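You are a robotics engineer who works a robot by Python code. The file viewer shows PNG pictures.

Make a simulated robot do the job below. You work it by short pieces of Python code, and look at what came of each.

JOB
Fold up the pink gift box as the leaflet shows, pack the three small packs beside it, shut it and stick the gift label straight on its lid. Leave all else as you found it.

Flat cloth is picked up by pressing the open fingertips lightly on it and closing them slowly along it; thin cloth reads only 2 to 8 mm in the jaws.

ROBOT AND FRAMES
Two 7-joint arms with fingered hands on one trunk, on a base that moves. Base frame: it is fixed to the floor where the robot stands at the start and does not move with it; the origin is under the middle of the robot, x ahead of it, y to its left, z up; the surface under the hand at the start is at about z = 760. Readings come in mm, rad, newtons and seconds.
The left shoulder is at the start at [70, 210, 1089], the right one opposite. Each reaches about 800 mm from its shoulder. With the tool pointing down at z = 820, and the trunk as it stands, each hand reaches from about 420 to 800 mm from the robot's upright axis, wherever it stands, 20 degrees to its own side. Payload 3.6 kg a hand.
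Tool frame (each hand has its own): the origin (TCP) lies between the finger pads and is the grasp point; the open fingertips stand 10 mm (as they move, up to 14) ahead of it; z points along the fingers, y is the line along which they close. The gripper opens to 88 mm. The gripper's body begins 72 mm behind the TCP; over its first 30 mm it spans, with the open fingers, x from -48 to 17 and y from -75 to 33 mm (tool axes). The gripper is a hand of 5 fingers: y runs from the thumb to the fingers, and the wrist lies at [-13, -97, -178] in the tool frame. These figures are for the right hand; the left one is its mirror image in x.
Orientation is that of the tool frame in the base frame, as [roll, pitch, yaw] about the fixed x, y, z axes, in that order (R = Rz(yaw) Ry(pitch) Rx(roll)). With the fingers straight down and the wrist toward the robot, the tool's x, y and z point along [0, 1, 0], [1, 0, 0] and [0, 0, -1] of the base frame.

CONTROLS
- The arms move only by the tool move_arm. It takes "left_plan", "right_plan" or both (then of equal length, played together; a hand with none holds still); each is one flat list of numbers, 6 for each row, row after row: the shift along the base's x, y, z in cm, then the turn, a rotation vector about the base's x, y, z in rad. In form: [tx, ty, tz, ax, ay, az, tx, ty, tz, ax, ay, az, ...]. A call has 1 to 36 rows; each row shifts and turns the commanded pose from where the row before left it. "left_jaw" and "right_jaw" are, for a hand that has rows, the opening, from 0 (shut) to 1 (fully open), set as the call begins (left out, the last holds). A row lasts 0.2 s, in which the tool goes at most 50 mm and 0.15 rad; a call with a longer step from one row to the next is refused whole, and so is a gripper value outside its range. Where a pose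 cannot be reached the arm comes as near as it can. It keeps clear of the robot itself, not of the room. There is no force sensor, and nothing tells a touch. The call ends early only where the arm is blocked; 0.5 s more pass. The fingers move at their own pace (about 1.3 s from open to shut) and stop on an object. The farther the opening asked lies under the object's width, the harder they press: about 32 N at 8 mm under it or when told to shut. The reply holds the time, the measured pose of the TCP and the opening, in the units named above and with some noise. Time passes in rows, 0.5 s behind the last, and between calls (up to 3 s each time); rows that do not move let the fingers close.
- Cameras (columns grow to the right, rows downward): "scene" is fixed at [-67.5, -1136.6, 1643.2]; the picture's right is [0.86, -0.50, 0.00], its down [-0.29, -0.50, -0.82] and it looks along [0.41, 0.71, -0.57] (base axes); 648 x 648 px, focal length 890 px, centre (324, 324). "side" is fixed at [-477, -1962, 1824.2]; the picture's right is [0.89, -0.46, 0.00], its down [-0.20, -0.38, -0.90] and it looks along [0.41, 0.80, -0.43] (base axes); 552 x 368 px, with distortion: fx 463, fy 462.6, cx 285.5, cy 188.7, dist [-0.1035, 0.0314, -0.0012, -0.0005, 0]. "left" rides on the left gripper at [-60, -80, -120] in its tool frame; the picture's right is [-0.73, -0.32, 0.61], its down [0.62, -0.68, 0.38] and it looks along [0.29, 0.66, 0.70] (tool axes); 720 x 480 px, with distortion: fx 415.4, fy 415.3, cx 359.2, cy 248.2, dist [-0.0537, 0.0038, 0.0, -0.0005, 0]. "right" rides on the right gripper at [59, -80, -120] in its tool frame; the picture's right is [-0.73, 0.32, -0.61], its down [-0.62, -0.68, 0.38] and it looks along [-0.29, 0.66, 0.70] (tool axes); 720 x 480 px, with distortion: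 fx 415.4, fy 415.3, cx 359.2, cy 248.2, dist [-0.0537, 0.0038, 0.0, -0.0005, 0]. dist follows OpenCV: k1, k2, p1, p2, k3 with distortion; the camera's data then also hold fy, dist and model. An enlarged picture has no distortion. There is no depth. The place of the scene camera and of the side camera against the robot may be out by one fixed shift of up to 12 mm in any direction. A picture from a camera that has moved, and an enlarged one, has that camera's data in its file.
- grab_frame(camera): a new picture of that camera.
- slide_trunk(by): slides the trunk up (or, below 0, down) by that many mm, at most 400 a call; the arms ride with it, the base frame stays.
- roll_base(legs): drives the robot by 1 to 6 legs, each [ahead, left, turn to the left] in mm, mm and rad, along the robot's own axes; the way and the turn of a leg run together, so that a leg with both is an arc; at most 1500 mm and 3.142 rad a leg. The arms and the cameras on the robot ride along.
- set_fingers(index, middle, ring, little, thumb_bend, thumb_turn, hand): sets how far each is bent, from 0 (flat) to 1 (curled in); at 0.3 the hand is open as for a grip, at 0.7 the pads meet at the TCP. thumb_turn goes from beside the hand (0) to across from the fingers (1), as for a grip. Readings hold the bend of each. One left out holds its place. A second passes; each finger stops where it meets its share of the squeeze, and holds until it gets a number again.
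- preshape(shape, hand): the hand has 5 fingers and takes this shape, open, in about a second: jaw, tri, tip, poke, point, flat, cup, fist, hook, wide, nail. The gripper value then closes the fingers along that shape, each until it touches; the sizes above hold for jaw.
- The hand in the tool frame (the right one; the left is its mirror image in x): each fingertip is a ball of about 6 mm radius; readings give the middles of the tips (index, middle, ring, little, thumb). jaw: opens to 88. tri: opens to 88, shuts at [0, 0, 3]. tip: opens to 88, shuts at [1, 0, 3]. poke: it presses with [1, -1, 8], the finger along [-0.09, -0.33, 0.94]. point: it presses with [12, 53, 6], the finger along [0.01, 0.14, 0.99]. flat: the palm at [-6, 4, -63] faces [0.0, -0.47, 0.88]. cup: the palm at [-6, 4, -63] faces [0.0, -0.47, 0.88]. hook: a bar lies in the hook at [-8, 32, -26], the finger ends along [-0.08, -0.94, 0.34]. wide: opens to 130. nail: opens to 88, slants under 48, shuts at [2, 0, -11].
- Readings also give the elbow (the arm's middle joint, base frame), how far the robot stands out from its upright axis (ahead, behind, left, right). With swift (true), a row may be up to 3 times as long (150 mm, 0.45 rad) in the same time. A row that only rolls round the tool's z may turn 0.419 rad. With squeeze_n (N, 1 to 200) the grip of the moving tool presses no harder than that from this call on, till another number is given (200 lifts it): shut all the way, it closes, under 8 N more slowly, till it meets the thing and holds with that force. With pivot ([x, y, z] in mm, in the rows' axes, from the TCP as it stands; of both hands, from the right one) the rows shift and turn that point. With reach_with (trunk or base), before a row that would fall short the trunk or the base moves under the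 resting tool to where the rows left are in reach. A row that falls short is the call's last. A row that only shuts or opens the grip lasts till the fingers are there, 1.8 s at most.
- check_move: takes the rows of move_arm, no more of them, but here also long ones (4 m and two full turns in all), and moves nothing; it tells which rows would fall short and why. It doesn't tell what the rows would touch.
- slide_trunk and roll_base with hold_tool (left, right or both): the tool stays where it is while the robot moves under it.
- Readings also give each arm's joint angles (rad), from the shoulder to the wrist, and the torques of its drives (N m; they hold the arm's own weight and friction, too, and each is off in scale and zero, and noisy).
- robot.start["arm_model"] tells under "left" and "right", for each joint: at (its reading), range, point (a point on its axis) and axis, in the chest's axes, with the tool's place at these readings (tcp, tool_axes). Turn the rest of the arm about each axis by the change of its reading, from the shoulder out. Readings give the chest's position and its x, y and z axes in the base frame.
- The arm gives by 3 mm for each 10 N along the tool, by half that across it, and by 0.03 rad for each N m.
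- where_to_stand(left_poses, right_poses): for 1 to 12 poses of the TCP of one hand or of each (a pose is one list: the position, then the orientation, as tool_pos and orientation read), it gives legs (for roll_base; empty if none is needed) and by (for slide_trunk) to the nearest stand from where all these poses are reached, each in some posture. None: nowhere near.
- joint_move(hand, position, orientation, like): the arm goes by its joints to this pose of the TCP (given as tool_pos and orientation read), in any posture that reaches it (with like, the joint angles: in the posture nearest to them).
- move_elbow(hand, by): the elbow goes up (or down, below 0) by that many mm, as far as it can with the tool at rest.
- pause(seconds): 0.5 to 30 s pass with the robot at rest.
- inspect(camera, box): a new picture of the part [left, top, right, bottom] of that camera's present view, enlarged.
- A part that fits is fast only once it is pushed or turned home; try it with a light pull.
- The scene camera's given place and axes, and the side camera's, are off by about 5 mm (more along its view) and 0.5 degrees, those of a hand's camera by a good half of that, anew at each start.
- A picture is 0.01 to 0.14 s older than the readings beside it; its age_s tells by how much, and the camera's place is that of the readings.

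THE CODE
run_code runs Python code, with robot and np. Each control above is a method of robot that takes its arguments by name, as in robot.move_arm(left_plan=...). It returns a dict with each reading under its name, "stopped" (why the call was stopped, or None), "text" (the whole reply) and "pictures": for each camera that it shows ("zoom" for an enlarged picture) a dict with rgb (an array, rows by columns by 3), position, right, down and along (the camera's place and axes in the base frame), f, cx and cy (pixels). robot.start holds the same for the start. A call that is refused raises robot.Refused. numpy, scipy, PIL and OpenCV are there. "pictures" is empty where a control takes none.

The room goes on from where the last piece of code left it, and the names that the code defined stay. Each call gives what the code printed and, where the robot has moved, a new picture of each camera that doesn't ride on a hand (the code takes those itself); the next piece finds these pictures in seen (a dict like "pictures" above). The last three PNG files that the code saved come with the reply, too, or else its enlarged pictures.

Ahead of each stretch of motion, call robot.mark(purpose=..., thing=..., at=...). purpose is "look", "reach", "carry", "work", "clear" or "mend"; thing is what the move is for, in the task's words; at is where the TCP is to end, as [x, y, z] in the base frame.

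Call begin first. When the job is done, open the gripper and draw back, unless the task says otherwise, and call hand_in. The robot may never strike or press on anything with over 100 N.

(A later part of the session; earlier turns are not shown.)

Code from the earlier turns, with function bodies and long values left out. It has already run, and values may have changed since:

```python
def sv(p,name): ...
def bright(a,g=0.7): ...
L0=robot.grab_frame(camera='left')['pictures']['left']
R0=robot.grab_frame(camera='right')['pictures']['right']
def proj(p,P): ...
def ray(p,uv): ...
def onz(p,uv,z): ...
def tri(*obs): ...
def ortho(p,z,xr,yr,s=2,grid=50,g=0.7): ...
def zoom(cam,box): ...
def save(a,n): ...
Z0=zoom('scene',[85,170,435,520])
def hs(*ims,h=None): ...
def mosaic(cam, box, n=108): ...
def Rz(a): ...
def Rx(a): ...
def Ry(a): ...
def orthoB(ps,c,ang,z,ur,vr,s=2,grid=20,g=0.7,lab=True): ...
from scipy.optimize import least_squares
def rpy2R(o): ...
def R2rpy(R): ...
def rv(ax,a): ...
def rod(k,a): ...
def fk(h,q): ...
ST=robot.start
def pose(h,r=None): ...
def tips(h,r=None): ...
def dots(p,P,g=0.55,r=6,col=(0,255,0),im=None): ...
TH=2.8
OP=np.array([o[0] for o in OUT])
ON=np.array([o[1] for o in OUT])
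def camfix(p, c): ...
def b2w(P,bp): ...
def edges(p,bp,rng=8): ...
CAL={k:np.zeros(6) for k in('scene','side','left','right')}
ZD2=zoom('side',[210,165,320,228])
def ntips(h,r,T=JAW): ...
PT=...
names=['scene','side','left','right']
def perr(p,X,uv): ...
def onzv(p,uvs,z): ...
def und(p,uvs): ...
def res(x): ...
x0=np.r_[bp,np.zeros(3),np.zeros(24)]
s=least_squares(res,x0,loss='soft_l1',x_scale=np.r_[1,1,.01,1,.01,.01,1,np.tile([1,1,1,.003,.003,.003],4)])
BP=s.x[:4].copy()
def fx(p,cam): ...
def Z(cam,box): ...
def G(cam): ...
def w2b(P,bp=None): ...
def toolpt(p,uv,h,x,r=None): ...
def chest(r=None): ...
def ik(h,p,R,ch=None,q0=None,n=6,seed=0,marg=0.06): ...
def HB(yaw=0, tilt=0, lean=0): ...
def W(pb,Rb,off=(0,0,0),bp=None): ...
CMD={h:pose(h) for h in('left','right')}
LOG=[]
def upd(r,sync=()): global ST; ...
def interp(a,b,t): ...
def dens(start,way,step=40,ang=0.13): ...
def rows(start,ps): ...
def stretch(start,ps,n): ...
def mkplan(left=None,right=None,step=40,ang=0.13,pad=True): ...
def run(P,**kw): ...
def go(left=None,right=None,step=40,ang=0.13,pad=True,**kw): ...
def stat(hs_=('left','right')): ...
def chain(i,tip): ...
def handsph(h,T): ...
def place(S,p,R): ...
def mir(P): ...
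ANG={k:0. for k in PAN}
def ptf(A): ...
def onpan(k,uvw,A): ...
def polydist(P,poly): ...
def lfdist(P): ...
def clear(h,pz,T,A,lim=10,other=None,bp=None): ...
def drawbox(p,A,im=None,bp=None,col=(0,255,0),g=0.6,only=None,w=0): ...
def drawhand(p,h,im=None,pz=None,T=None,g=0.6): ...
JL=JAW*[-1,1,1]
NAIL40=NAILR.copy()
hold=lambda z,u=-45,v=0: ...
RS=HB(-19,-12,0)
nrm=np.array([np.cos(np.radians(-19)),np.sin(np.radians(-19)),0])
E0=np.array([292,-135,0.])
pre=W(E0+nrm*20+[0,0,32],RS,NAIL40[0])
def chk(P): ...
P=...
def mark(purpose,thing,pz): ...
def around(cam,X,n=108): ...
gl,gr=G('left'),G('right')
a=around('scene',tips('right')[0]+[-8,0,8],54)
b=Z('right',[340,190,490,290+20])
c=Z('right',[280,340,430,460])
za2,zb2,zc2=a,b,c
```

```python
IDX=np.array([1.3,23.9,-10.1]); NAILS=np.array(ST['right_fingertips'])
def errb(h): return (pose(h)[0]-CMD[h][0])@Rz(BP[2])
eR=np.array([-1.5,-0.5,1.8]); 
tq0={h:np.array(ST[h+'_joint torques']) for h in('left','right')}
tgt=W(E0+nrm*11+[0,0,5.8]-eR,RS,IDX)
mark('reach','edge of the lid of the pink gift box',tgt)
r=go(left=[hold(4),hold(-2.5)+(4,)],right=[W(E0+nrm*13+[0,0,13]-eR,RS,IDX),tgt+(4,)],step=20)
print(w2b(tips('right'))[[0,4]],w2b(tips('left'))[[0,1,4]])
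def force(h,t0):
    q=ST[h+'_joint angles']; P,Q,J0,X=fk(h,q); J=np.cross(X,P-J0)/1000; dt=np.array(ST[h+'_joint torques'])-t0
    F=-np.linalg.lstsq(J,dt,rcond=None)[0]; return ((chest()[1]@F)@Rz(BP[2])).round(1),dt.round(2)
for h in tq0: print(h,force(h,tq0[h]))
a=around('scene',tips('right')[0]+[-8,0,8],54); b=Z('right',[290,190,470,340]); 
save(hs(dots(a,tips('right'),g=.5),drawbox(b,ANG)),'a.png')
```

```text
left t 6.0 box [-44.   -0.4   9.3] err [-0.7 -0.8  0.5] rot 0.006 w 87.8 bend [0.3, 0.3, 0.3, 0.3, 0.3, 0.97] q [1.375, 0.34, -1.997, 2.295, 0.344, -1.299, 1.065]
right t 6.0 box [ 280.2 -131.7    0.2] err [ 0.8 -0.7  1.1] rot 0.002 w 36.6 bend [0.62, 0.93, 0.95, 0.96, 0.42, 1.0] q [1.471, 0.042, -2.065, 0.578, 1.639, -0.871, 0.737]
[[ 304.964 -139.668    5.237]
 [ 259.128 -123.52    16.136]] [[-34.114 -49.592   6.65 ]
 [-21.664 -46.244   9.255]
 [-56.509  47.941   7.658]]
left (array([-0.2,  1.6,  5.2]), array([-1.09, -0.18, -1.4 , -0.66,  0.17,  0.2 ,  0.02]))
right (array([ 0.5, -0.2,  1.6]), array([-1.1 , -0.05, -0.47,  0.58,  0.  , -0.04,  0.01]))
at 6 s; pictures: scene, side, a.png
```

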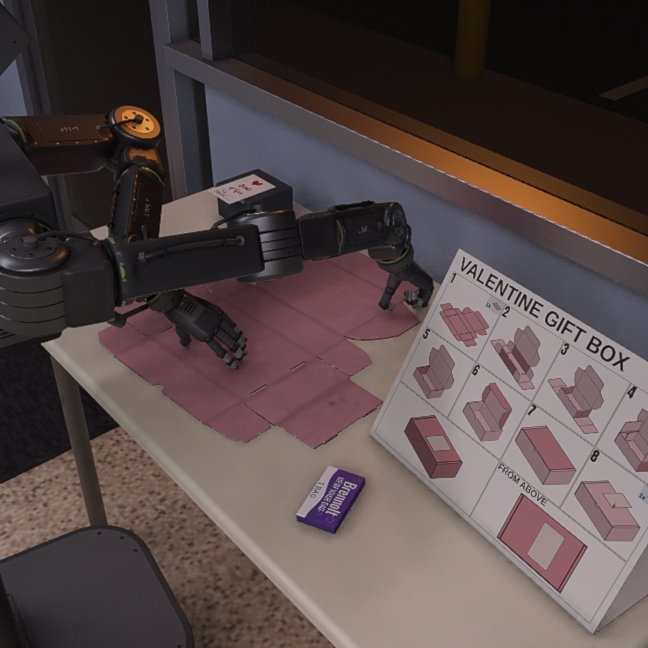

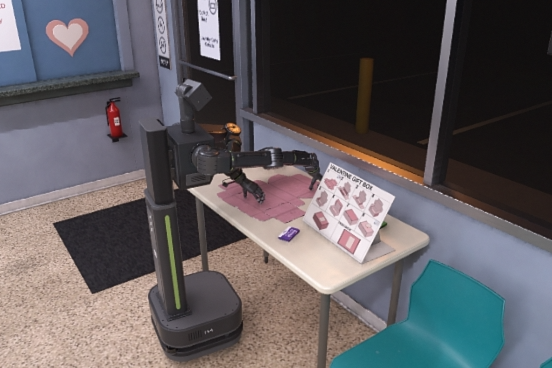

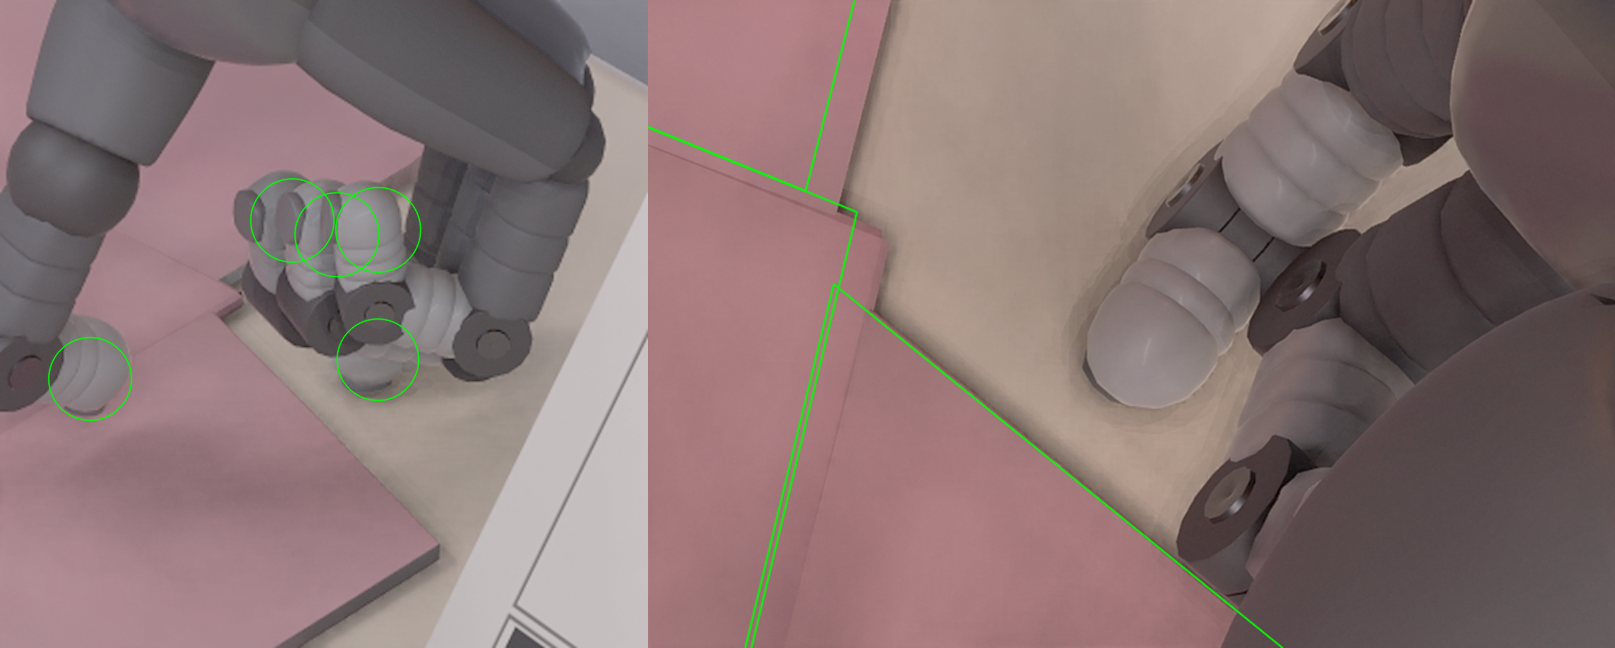

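```python
def raw(p,cam):
    # undo correction (small)
    return camfix(p,-CAL[cam])
gl2,gr2=G('left'),G('right')
OP0=OP.copy(); 
pics=[('scene',Z0),('side',ZD2),('left',L0),('right',R0),('left',raw(gl,'left')),('right',raw(gr,'right')),('left',raw(gl2,'left')),('right',raw(gr2,'right'))]
EL=[]
sv_OP=OP.copy(); OP=OP0*[0.993,1.007]
for k,p in pics:
    e=edges(fx(p,k),BP-[0,0,0,1],rng=6); EL.append((np.array([i[0] for i in e]),und(p,[i[1] for i in e])) if len(e) else None); print(k,len(e))
OP=OP0
PT2=PT+[('scene',raw(za2,'scene'),np.array(LOG[-2]['right_fingertips'][4])@pose('right',LOG[-2])[1].T+pose('right',LOG[-2])[0],(87,376)),('scene',raw(a,'scene'),tips('right')[4],(87,373))]
def res(x):
    b=x[:4]; sc=x[4:7]; cal={n:x[7+6*i:13+6*i] for i,n in enumerate(names)}; r=[]
    for j,((k,p),e) in enumerate(zip(pics,EL)):
        if e is None: continue
        q=camfix(p,cal[k]); idx,N=e; D=N@np.array([q['right'],q['down'],q['along']])
        P=q['position']+D*((b[3]+TH-q['position'][2])/D[:,2])[:,None]
        B=((P-[b[0],b[1],0])@Rz(b[2]))[:,:2]
        M=OP[idx]*(1+sc[:2])
        r.append((((B-M)*ON[idx]).sum(1)-sc[2])/(3.0 if k=='side' else 1.2 if j<4 else 0.5+np.linalg.norm(P-q['position'],axis=1)/300))
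    for k,p,X,uv in PT2: r.append(perr(camfix(p,cal[k]),X,uv)/(0.7 if k!='side' else 1.2))
    for n in names:
        s=np.array([8,8,10,.009,.009,.009]) if n in('scene','side') else np.array([2,2,2,.005,.005,.005])
        r.append(cal[n]/s)
    r.append([(b[3]-760)/5,sc[0]/.01,sc[1]/.01,sc[2]/.3])
    return np.concatenate(r)
s=least_squares(res,s.x if len(s.x)==31 else x0,loss='soft_l1',x_scale=np.r_[1,1,.01,1,.01,.01,1,np.tile([1,1,1,.003,.003,.003],4)])
print(s.x[:7],np.degrees(s.x[2]),np.sqrt((res(s.x)**2).mean()))
for i,n in enumerate(names): print(n,s.x[7+6*i:13+6*i])
C=np.linalg.inv(s.jac.T@s.jac); print(np.sqrt(np.diag(C))[:7])
```

```text
scene 246
side 216
left 67
right 85
left 39
right 30
left 25
right 19
[389.592 -22.795   0.243 759.945  -0.006   0.009   0.58 ] 13.94033431654846 0.4108191032235001
scene [-11.679   0.489  -1.397   0.      0.001   0.012]
side [-7.635  1.828 -0.962  0.002  0.007  0.   ]
left [ 0.636  1.99   1.889  0.005 -0.     0.003]
right [ 0.087 -1.153 -1.295 -0.002  0.003  0.004]
[0.344 0.518 0.001 0.361 0.001 0.001 0.168]
at 6 s; pictures: none, as the robot has not moved
```

```python
for i,n in enumerate(names): CAL[n]=s.x[7+6*i:13+6*i].copy()
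BP=s.x[:4].copy()
def rel(h,d,bp=None):
    return (CMD[h][0]+Rz(BP[2])@np.array(d,float),CMD[h][1])
tp=w2b(tips('right'))[0]; print('idx',tp,'gap',(tp-E0)@nrm)
t=rel('right',-nrm*((tp-E0)@nrm-5)+[0,0,-1.5])
mark('work','back wall and lid of the pink gift box',t)
r=go(left=[rel('left',(0,0,-3))],right=[t],step=4)
print(w2b(tips('right'))[[0,4]],w2b(tips('left'))[[0,1,4]])
for h in tq0: print(h,force(h,tq0[h]))
a=around('scene',tips('right')[0]+[-8,0,8],54); b=Z('right',[290,190,470,340]); 
save(hs(dots(a,tips('right'),g=.5),drawbox(b,ANG)),'a.png')
```

```text
idx [ 306.303 -138.706    5.924] gap 14.730500655808648
left t 7.2 box [-43.1  -1.4   9.9] err [-0.4 -1.   3.4] rot 0.015 w 80.7 bend [0.31, 0.3, 0.3, 0.3, 0.34, 0.97] q [1.37, 0.346, -2.0, 2.293, 0.328, -1.292, 1.066]
right t 7.2 box [ 271.1 -127.7   -0. ] err [-0.3 -0.7  1.7] rot 0.001 w 37.7 bend [0.61, 0.93, 0.95, 0.96, 0.42, 1.0] q [1.503, 0.091, -2.093, 0.709, 1.595, -0.853, 0.836]
[[ 296.679 -134.979    5.071]
 [ 250.028 -119.574   15.878]] [[-33.134 -50.608   7.711]
 [-20.694 -47.214  10.303]
 [-56.126  48.242   8.797]]
left (array([-1.4,  0.1, 11.3]), array([-2.82,  1.21, -3.32, -1.74,  0.9 ,  0.06, -0.04]))
right (array([ 4.1, -0.5,  3.5]), array([-3.62,  0.16, -0.43,  1.5 ,  0.4 , -0.69, -0.12]))
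at 8 s; pictures: scene, side, a.png
```

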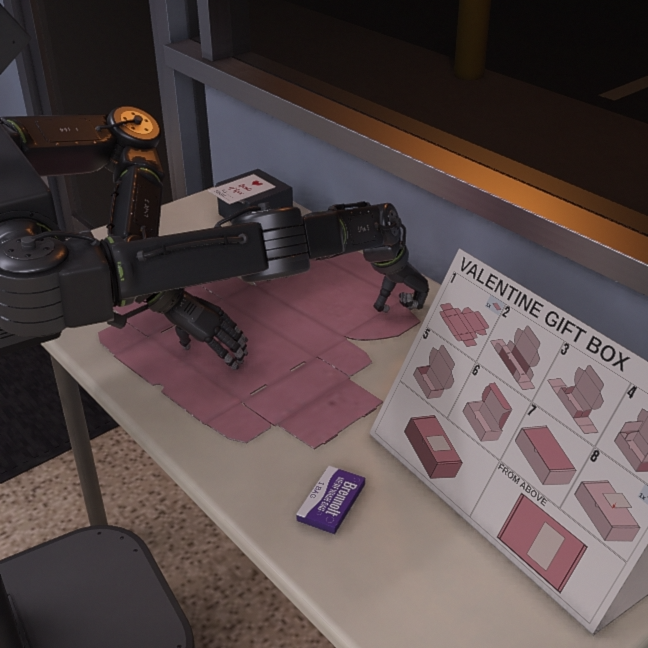

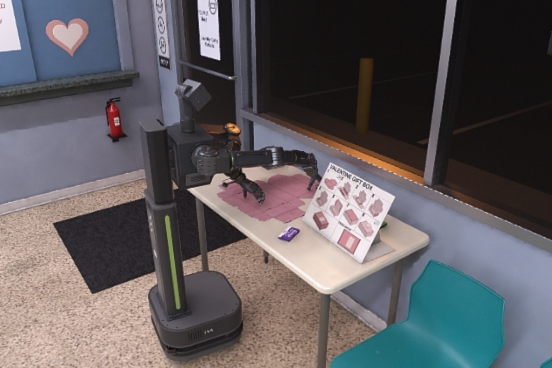

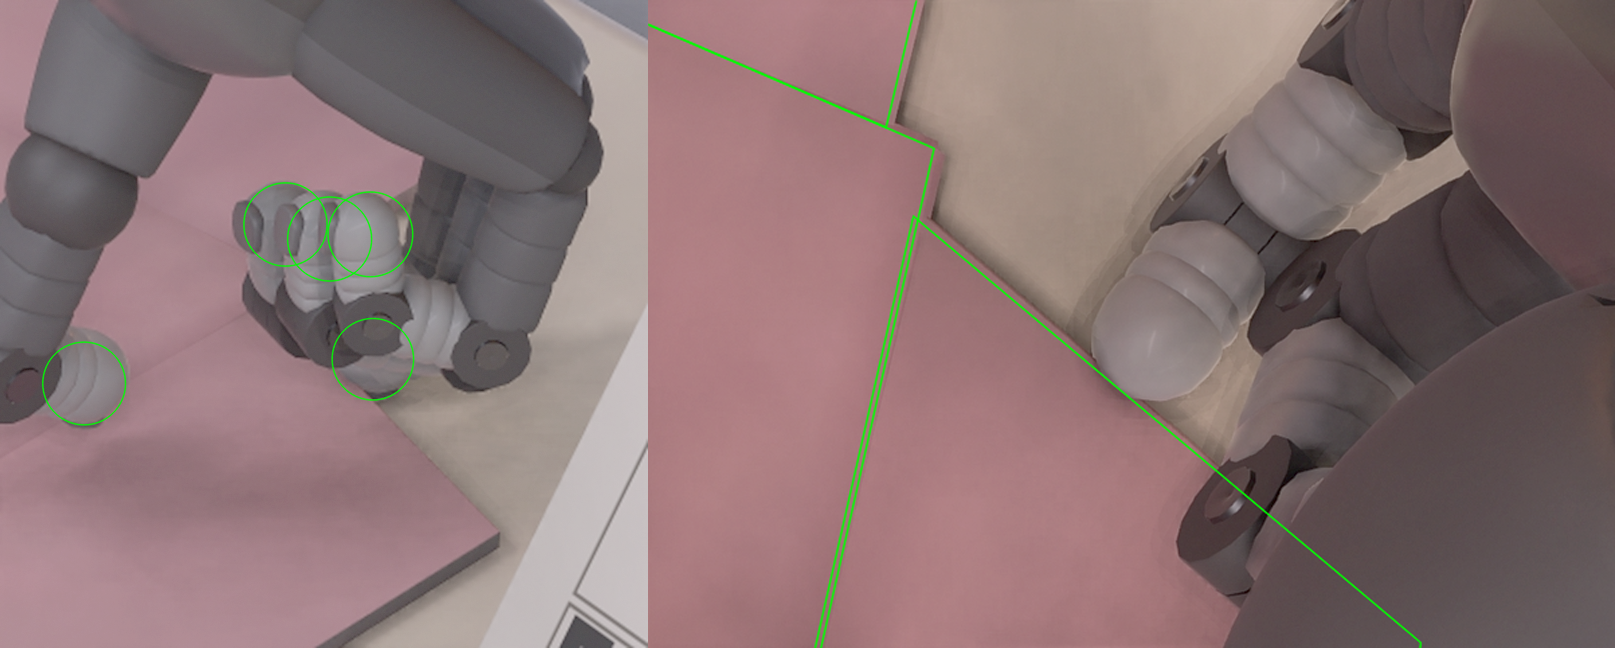

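```python
t=rel('right',-nrm*4)
r=go(right=[t],step=2)
print(w2b(tips('right'))[[0,4]],w2b(tips('left'))[[0,1,4]],ST['right_fingertips'][0],ST['left_fingertips'])
for h in tq0: print(h,force(h,tq0[h]))
a=around('scene',tips('right')[0]+[-25,-10,0],54); b=Z('right',[290,190,470,340]); 
save(hs(drawbox(a,ANG,g=.5),drawbox(b,ANG)),'a.png')
```

```text
right t 9.3 box [ 267.4 -126.6    0.9] err [-0.3 -0.9  2.6] rot 0.005 w 39.8 bend [0.58, 0.93, 0.95, 0.96, 0.4, 1.0] q [1.52, 0.108, -2.101, 0.761, 1.578, -0.85, 0.873]
[[ 293.69  -136.034    5.066]
 [ 246.21  -118.511   16.689]] [[-34.676 -49.143   7.485]
 [-20.72  -48.147  11.932]
 [-55.692  44.69    9.183]] [-0.4, 26.5, -9.8] [[-5.4, 47.3, 3.0], [9.0, 50.1, 3.6], [22.7, 49.9, 0.3], [36.4, 48.5, -16.2], [0.0, -48.7, 1.0]]
left (array([-0.7, -1.7, 14. ]), array([-3.33,  0.96, -5.21, -1.81,  1.82, -0.37, -0.14]))
right (array([ 5.2, -1.1,  6.5]), array([-5.99, -0.4 , -0.77,  1.92,  0.75, -1.33, -0.15]))
at 11 s; pictures: scene, side, a.png
```

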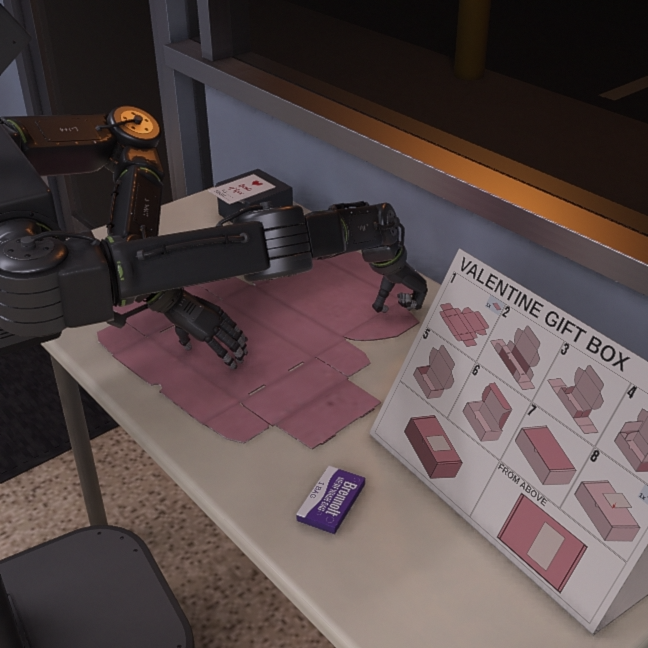

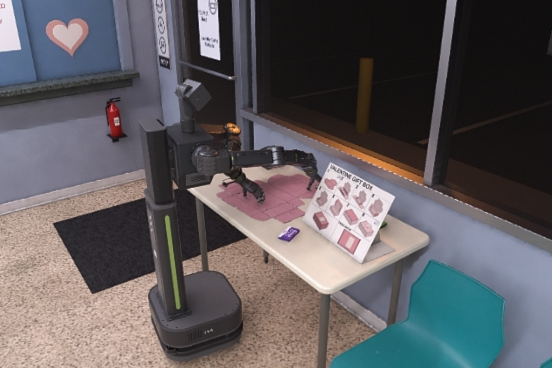

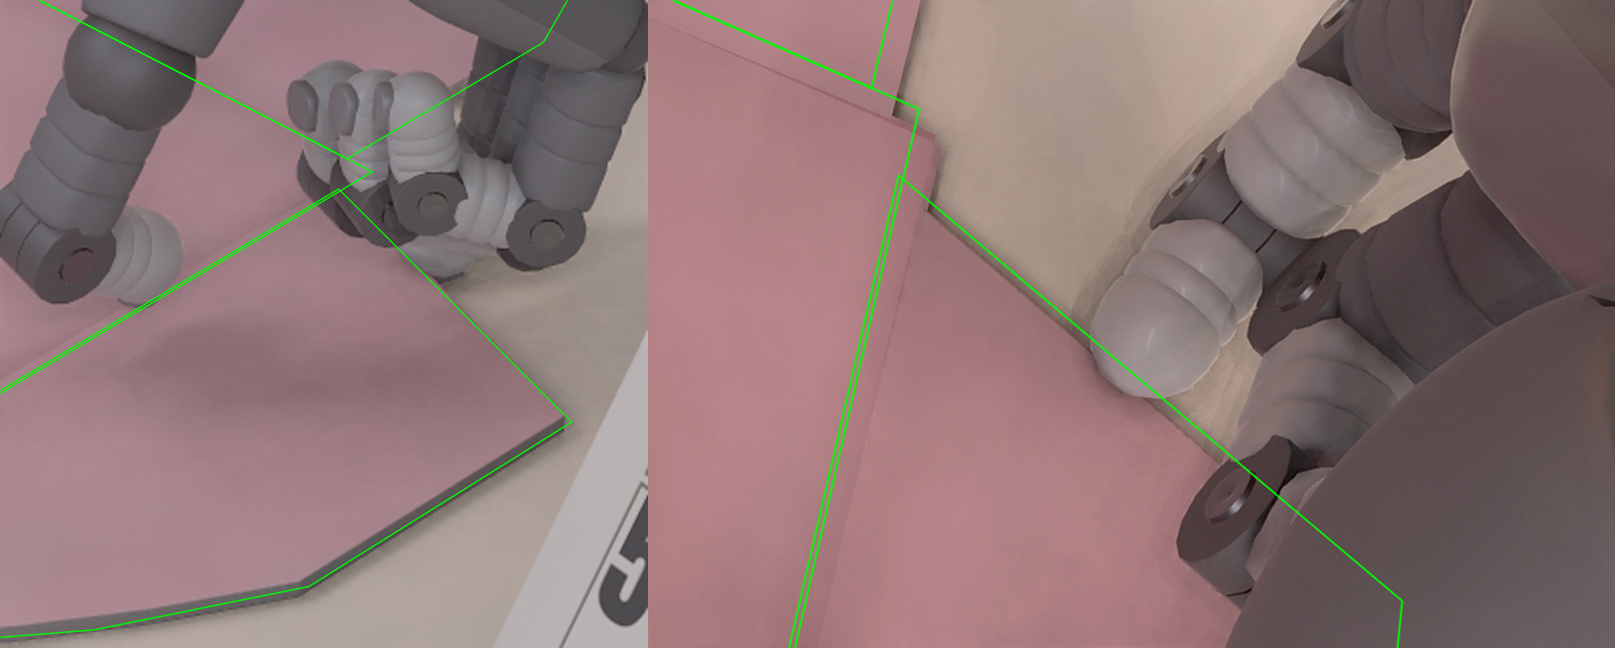

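```python
r=go(right=[rel('right',-nrm*1.5+[0,0,4]),rel('right',-nrm*2.5+[0,0,14])],step=3)
print(w2b(tips('right'))[[0,4]],w2b(tips('left'))[[0,1,4]],ST['right_fingertips'][0])
for h in tq0: print(h,force(h,tq0[h]))
a=around('scene',tips('right')[0]+[-45,-10,0],108); b=Z('right',[290,190,470,340]); 
save(hs(drawbox(a,ANG,g=.5),drawbox(b,ANG)),'a.png')
```

```text
right t 14.3 box [ 266.1 -127.2   12.4] err [ 0.8 -2.3  0.1] rot 0.003 w 38.5 bend [0.61, 0.93, 0.95, 0.96, 0.41, 1.0] q [1.55, 0.131, -2.096, 0.812, 1.571, -0.869, 0.894]
[[ 292.31  -134.416   17.471]
 [ 245.008 -119.001   28.256]] [[-38.115 -46.584   8.235]
 [-23.359 -48.872  13.47 ]
 [-57.163  42.271  10.459]] [1.6, 25.5, -10.6]
left (array([-4.5, -2.7, 15.1]), array([-2.92,  2.87, -5.3 , -3.28,  1.36, -0.91, -0.13]))
right (array([ 7.1, -3.1,  1.1]), array([-3.35, -1.68,  0.36,  2.27,  1.  , -1.16, -0.11]))
at 15 s; pictures: scene, side, a.png
```

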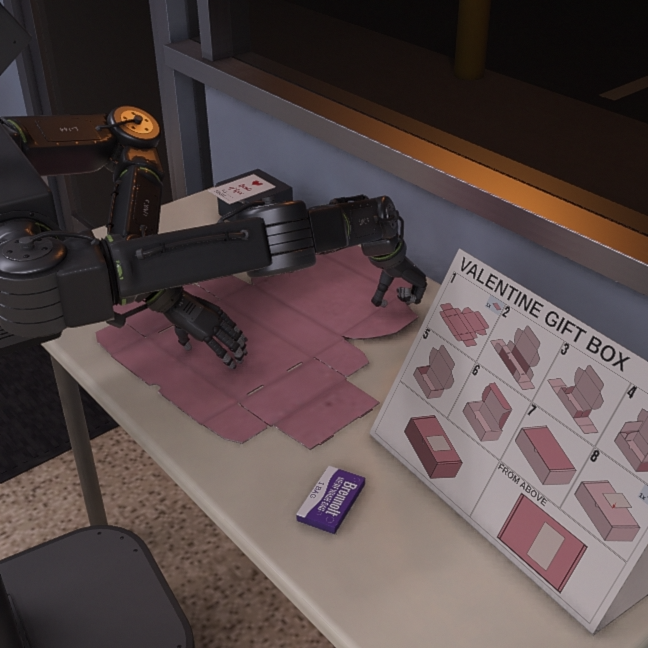

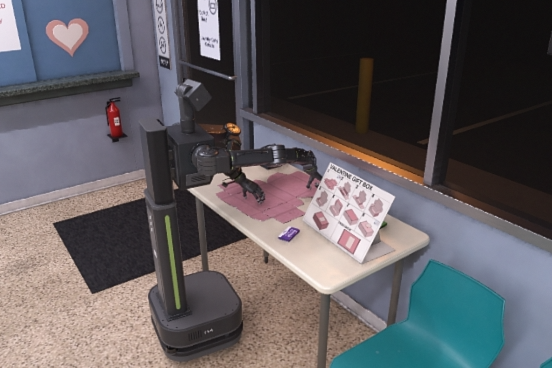

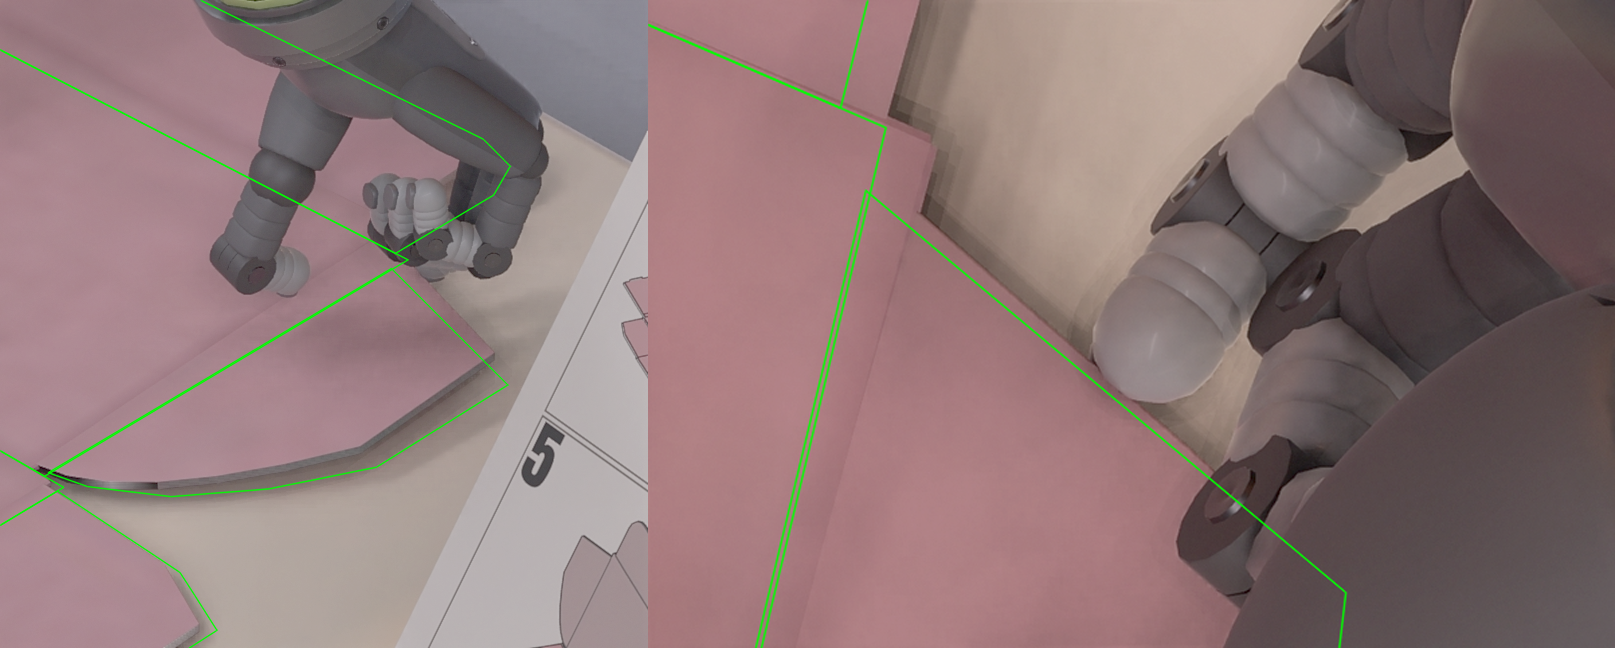

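```python
OP=OP0*[0.994,1.008]
def fitflat(ps,sel,bp0,it=2,rng=8):
    global OP,ON
    bp=bp0.copy(); O,N_=OP,ON
    try:
        OP,ON=O[sel],N_[sel]
        for _ in range(it):
            pts=[];idx=[]
            for p in ps:
                for i,uv in edges(p,bp,rng): pts.append(onz(p,uv,bp[3]+TH)); idx.append(i)
            pts=np.array(pts)
            f=lambda x:((((pts-[x[0],x[1],0])@Rz(x[2]))[:,:2]-OP[idx])*ON[idx]).sum(1)-0.4
            s_=least_squares(f,bp[:3],loss='cauchy',f_scale=0.7,x_scale=[1,1,.005]); bp[:3]=s_.x
        print('fit n',len(idx),'med',np.median(np.abs(f(s_.x))).round(2),'shift',w2b([bp[0],bp[1],0])[:2].round(1),'dyaw',np.degrees(bp[2]-BP[2]).round(2))
    finally: OP,ON=O,N_
    return bp
zz=Z('scene',[85,200,435,550])
b0=fitflat([fx(Z0,'scene')],OP[:,0]<80,BP); b1=fitflat([zz],OP[:,0]<80,BP)
a=around('scene',b2w((200,-140,0),BP),108)
save(hs(drawbox(zz,{'lid':5},bp=b1),drawbox(a,{'lid':5},bp=b1)),'a.png')
```

```text
fit n 134 med 0.3 shift [0.  0.1] dyaw 0.02
fit n 105 med 0.38 shift [-4.4  3.2] dyaw -0.16
at 18 s; pictures: a.png
```

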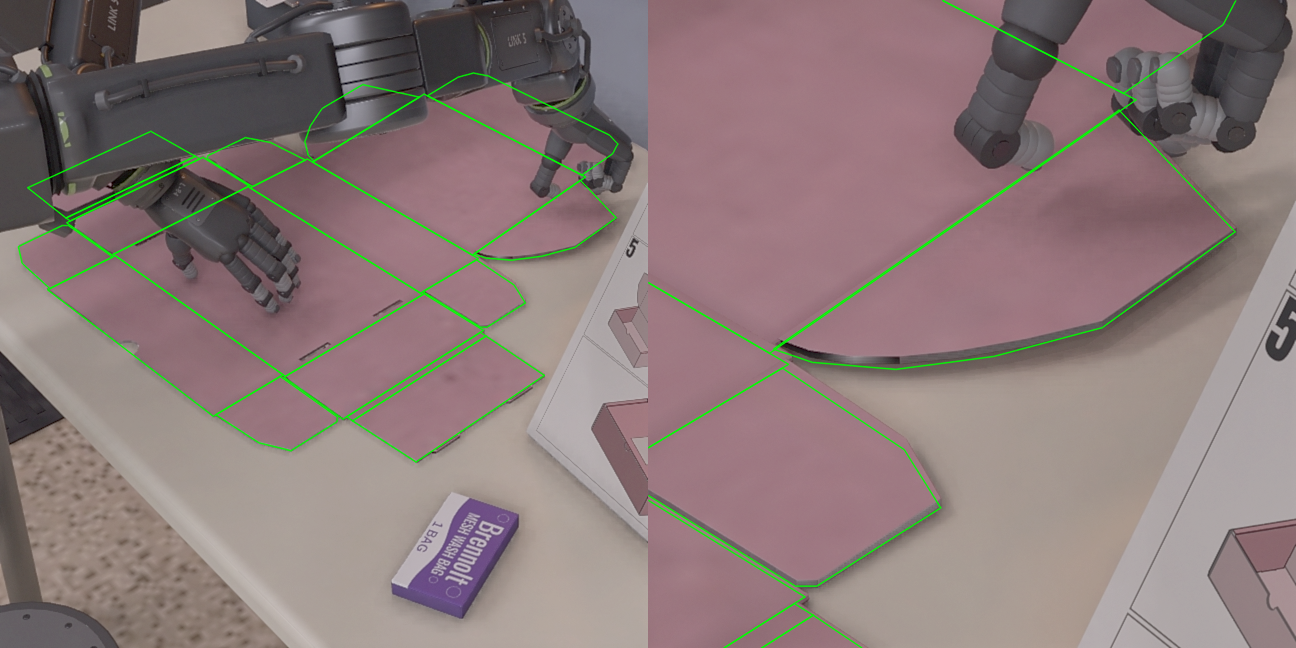

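```python
a=around('scene',b2w((165,-150,0),BP),70)
save(hs(drawbox(a,{'back':3.5},bp=b1,w=TH/2),drawbox(a,{'lid':5.3},bp=b1,w=TH/2)),'a.png')
save(drawbox(around('side',b2w((165,-150,0),BP),92),{'back':3.5},bp=b1,w=TH/2),'b.png')
```

```text
at 21 s; pictures: a.png, b.png
```

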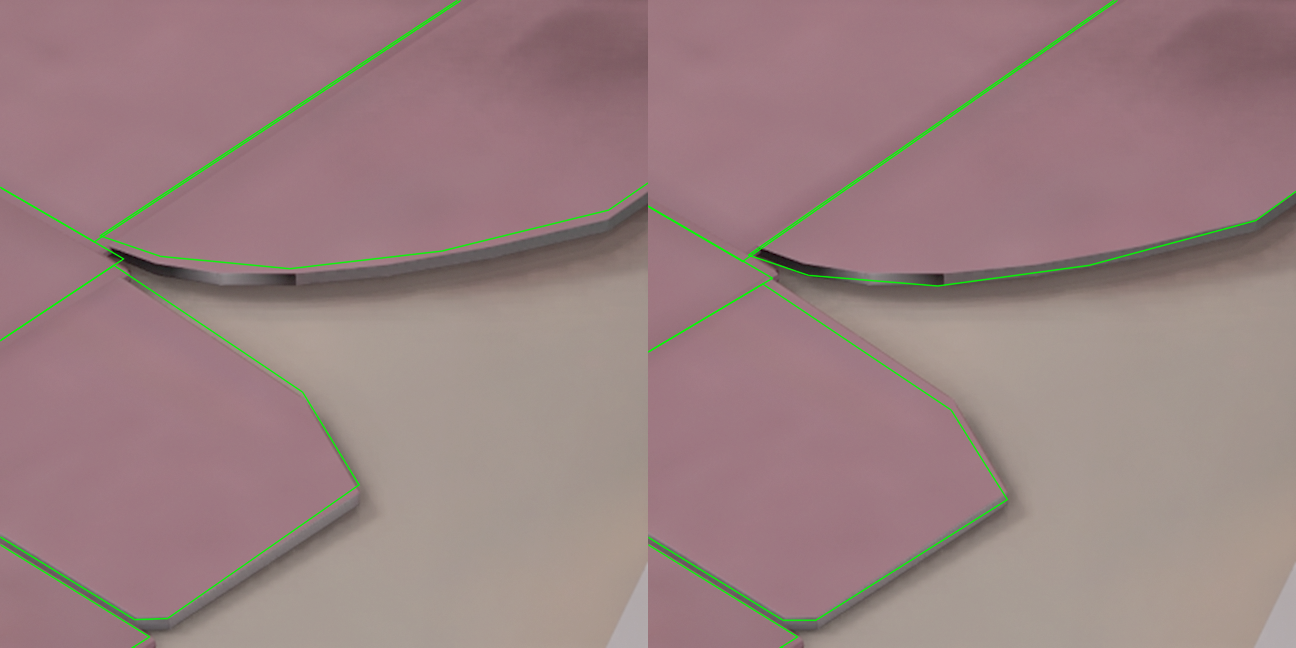

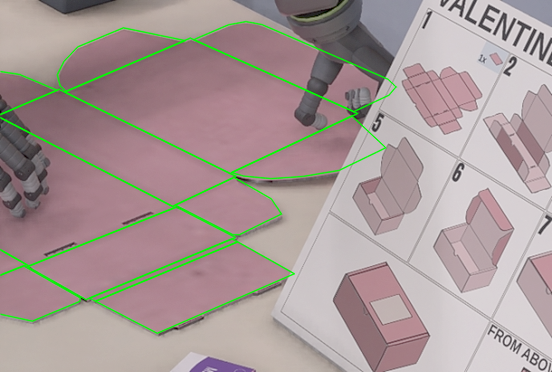

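```python
BP=b1.copy()
RE=213.4; th0=np.radians(3.7); C0=CMD['right']
def arcp(th,dr=0,tilt=0):
    th=np.radians(th); d=np.array([(RE+dr)*np.cos(th)-RE*np.cos(th0),0,(RE+dr)*np.sin(th)-RE*np.sin(th0)])
    tip=C0[0]+C0[1]@IDX+Rz(BP[2])@d; R=Rz(BP[2])@Ry(-np.radians(tilt))@Rz(-BP[2])@C0[1]
    return tip-R@IDX,R
way=[arcp(t,-0.05*(t-3.7)) for t in (6,9,12,15,18,20)]
mark('work','back wall and lid of the pink gift box',way[-1])
r=go(right=way,step=15)
print(w2b(tips('right'))[[0,4]],w2b(tips('left'))[[0,1,4]],ST['right_fingertips'][0])
for h in tq0: print(h,force(h,tq0[h]))
a=around('scene',b2w((200,-120,30),BP),150); b=Z('right',[290,190,470,340]); 
save(hs(drawbox(a,{'back':20},g=.5),bright(b['rgb'])),'a.png')
```

```text
right t 23.0 box [ 257.  -128.3   72.3] err [ 0.1 -0.9  1. ] rot 0.005 w 36.7 bend [0.62, 0.93, 0.95, 0.96, 0.41, 1.0] q [1.672, 0.234, -2.028, 1.028, 1.511, -0.977, 0.976]
[[ 282.538 -135.378   77.928]
 [ 235.919 -120.132   88.156]] [[-33.76  -49.942   8.435]
 [-18.998 -52.189  13.67 ]
 [-53.604  37.772  10.276]] [1.5, 24.7, -11.0]
left (array([-4.9, -2.1, 15. ]), array([-2.62,  2.63, -5.06, -3.51,  1.55, -1.07, -0.15]))
right (array([ 6. , -3.6,  3.2]), array([-4.42, -1.42,  1.17,  2.42,  1.01, -1.08, -0.2 ]))
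at 24 s; pictures: scene, side, a.png
```

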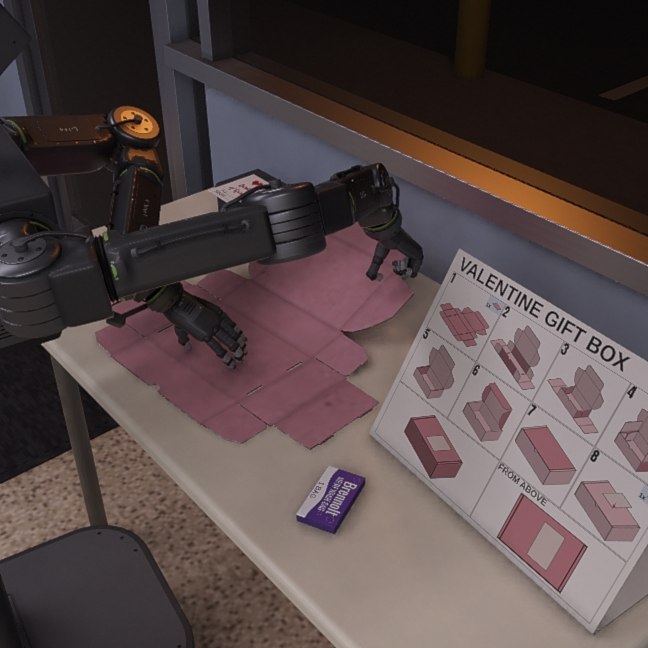

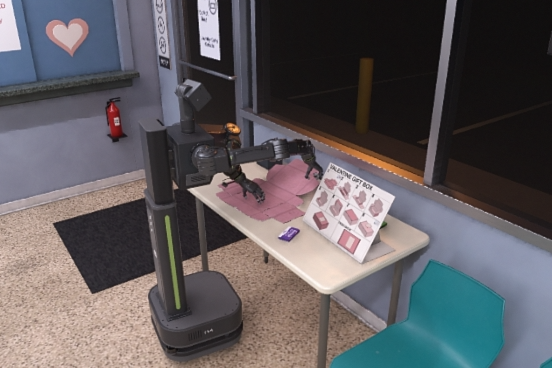

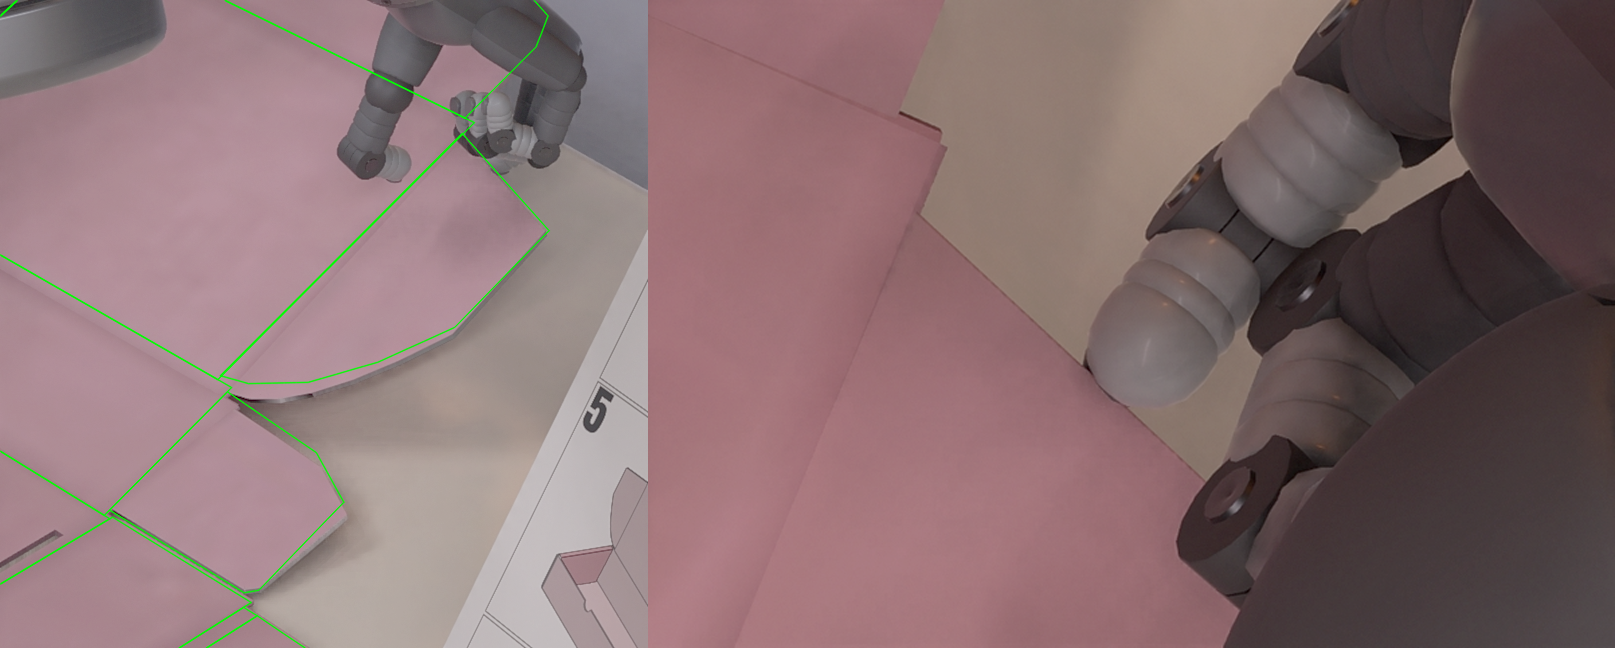

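```python
way=[arcp(t,dr,ti) for t,dr,ti in [(25,-0.8,-2),(30,-0.8,-5),(35,-0.8,-8),(40,-1,-11),(45,-1.3,-14),(50,-1.6,-17),(55,-2,-20)]]
P=mkplan(right=way,step=20); ok=chk(P)
for t,w in zip(range(25,56,5),way): print(t,clear('right',w,NAILS,{'back':t-6,'lid':9},lim=8))
if ok:
    mark('work','back wall and lid of the pink gift box',way[-1]); r=run(P)
    print(w2b(tips('right'))[[0,4]],ST['right_fingertips'][0])
    for h in tq0: print(h,force(h,tq0[h]))
    a=around('scene',b2w((150,-100,90),BP),180); b=Z('right',[290,190,470,340]); 
    save(hs(drawbox(a,{'back':49,'lid':9},g=.5),bright(b['rgb'])),'a.png')
```

```text
every row is in reach
25 {'flapR': ('idx2', -4.1)}
30 {'flapR': ('idx2', -4.1)}
35 {'flapR': ('idx2', -4.2)}
40 {'flapR': ('idx2', -4.4)}
45 {'flapR': ('idx2', -4.7)}
50 {'flapR': ('idx2', -5.0)}
55 {'flapR': ('idx2', -5.3)}
right t 29.4 box [ 178.6 -128.9  178.6] err [ 0.4 -1.6 -1.8] rot 0.006 w 36.1 bend [0.62, 0.93, 0.95, 0.96, 0.42, 1.0] q [1.95, 0.243, -2.128, 1.101, 1.96, -1.361, 0.792]
[[ 204.518 -136.053  175.132]
 [ 164.243 -120.81   200.745]] [1.5, 24.7, -11.0]
left (array([-2.4, -1.1, 14.6]), array([-3.17,  1.5 , -4.93, -2.5 ,  1.55, -0.54, -0.09]))
right (array([-2.7, -1.9,  3.6]), array([-2.37, -0.56,  1.3 , -0.44, -0.03, -0.15, -0.05]))
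at 31 s; pictures: scene, side, a.png
```

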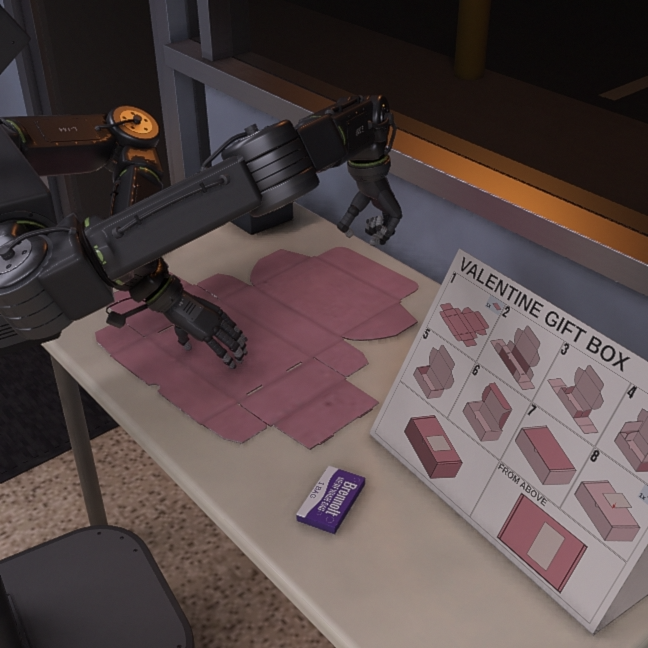

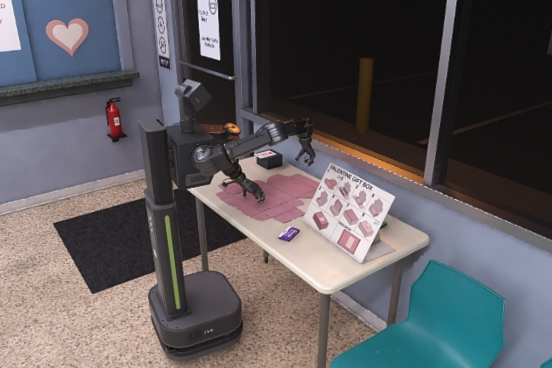

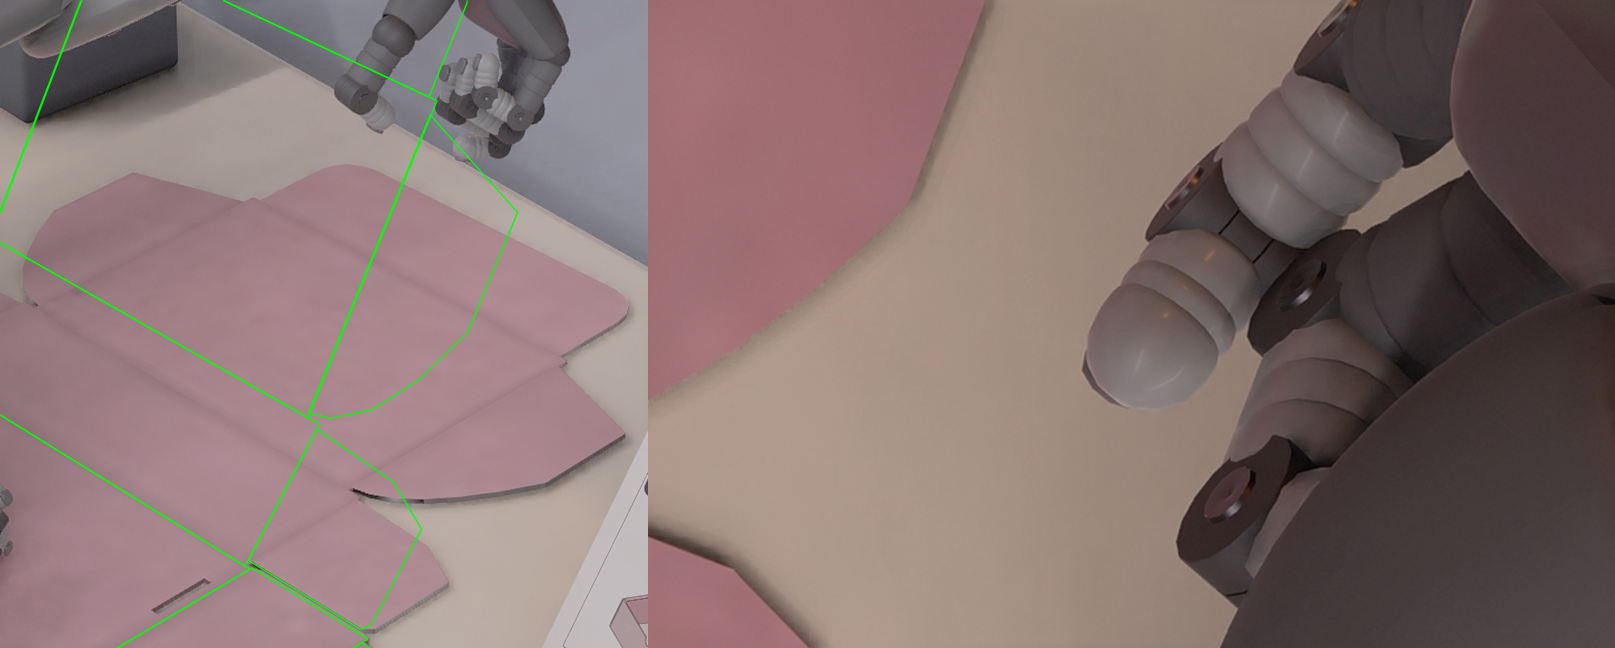

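```python
robot.mark(purpose='mend',thing='back wall and lid of the pink gift box',at=[round(float(v),1) for v in b2w((280,-132,5),BP)])
r=upd(robot.set_fingers(middle=0.0,ring=0.0,little=0.0,thumb_bend=0.0,hand='right'))
print(ST['right_fingertips'],ST['right_bend'],ST['right_shape'])
zz=Z('scene',[85,200,435,550]); b2=fitflat([zz],OP[:,0]<900,BP)
a=around('scene',b2w((250,-130,0),BP),108)
save(hs(drawbox(a,{},bp=b2,w=TH/2),dots(around('scene',pose('right')[0]+[20,0,20],130),tips('right'))),'a.png')
print(w2b(tips('left')))
```

```text
[[0.9, 25.2, -10.2], [-10.6, 25.6, -4.8], [-22.2, 25.5, -9.6], [-34.4, 18.0, -20.0], [-12.4, -61.4, -5.7]] [0.61, 0.56, 0.57, 0.67, 0.06, 1.0] fingers
fit n 219 med 0.37 shift [0.3 0.4] dyaw -0.02
[[-32.555 -49.326   8.093]
 [-18.303 -51.778  13.689]
 [ -7.083 -48.366  21.504]
 [ -0.641 -44.716  41.681]
 [-53.297  39.402  10.188]]
at 34 s; pictures: scene, side, a.png
```

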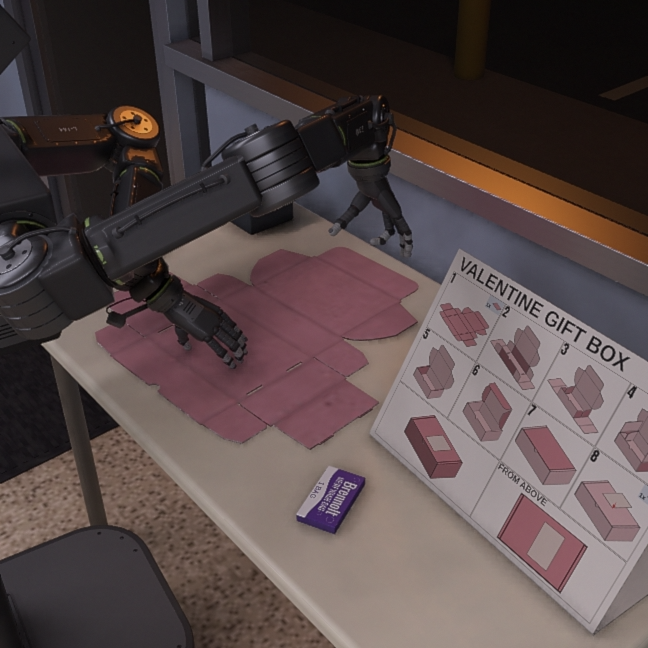

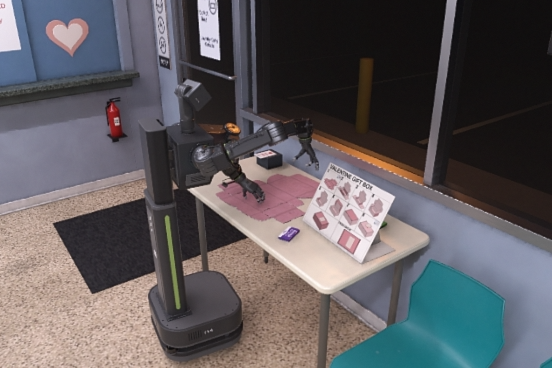

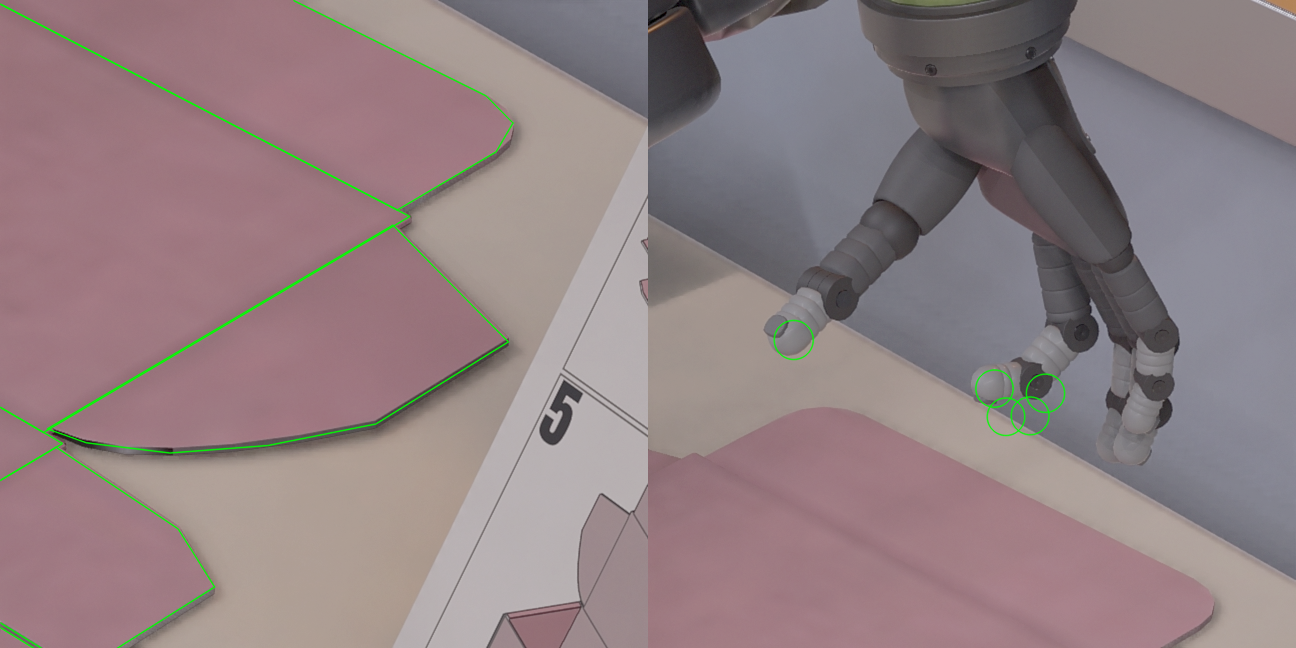

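```python
r=robot.grab_frame(camera='right'); print([k for k in r.keys()])
if 'right_fingertips' in r: upd(r)
print(ST['t'],ST['right_fingertips'],ST['right_bend'])
a=around('scene',pose('right')[0]+[20,0,20],130)
save(hs(dots(a,tips('right')),dots(fx(r['pictures']['right'],'right'),tips('right'))),'a.png')
```

```text
['stopped', 'text', 'taken', 'pictures']
32.6 [[0.9, 25.2, -10.2], [-10.6, 25.6, -4.8], [-22.2, 25.5, -9.6], [-34.4, 18.0, -20.0], [-12.4, -61.4, -5.7]] [0.61, 0.56, 0.57, 0.67, 0.06, 1.0]
at 37 s; pictures: a.png
```

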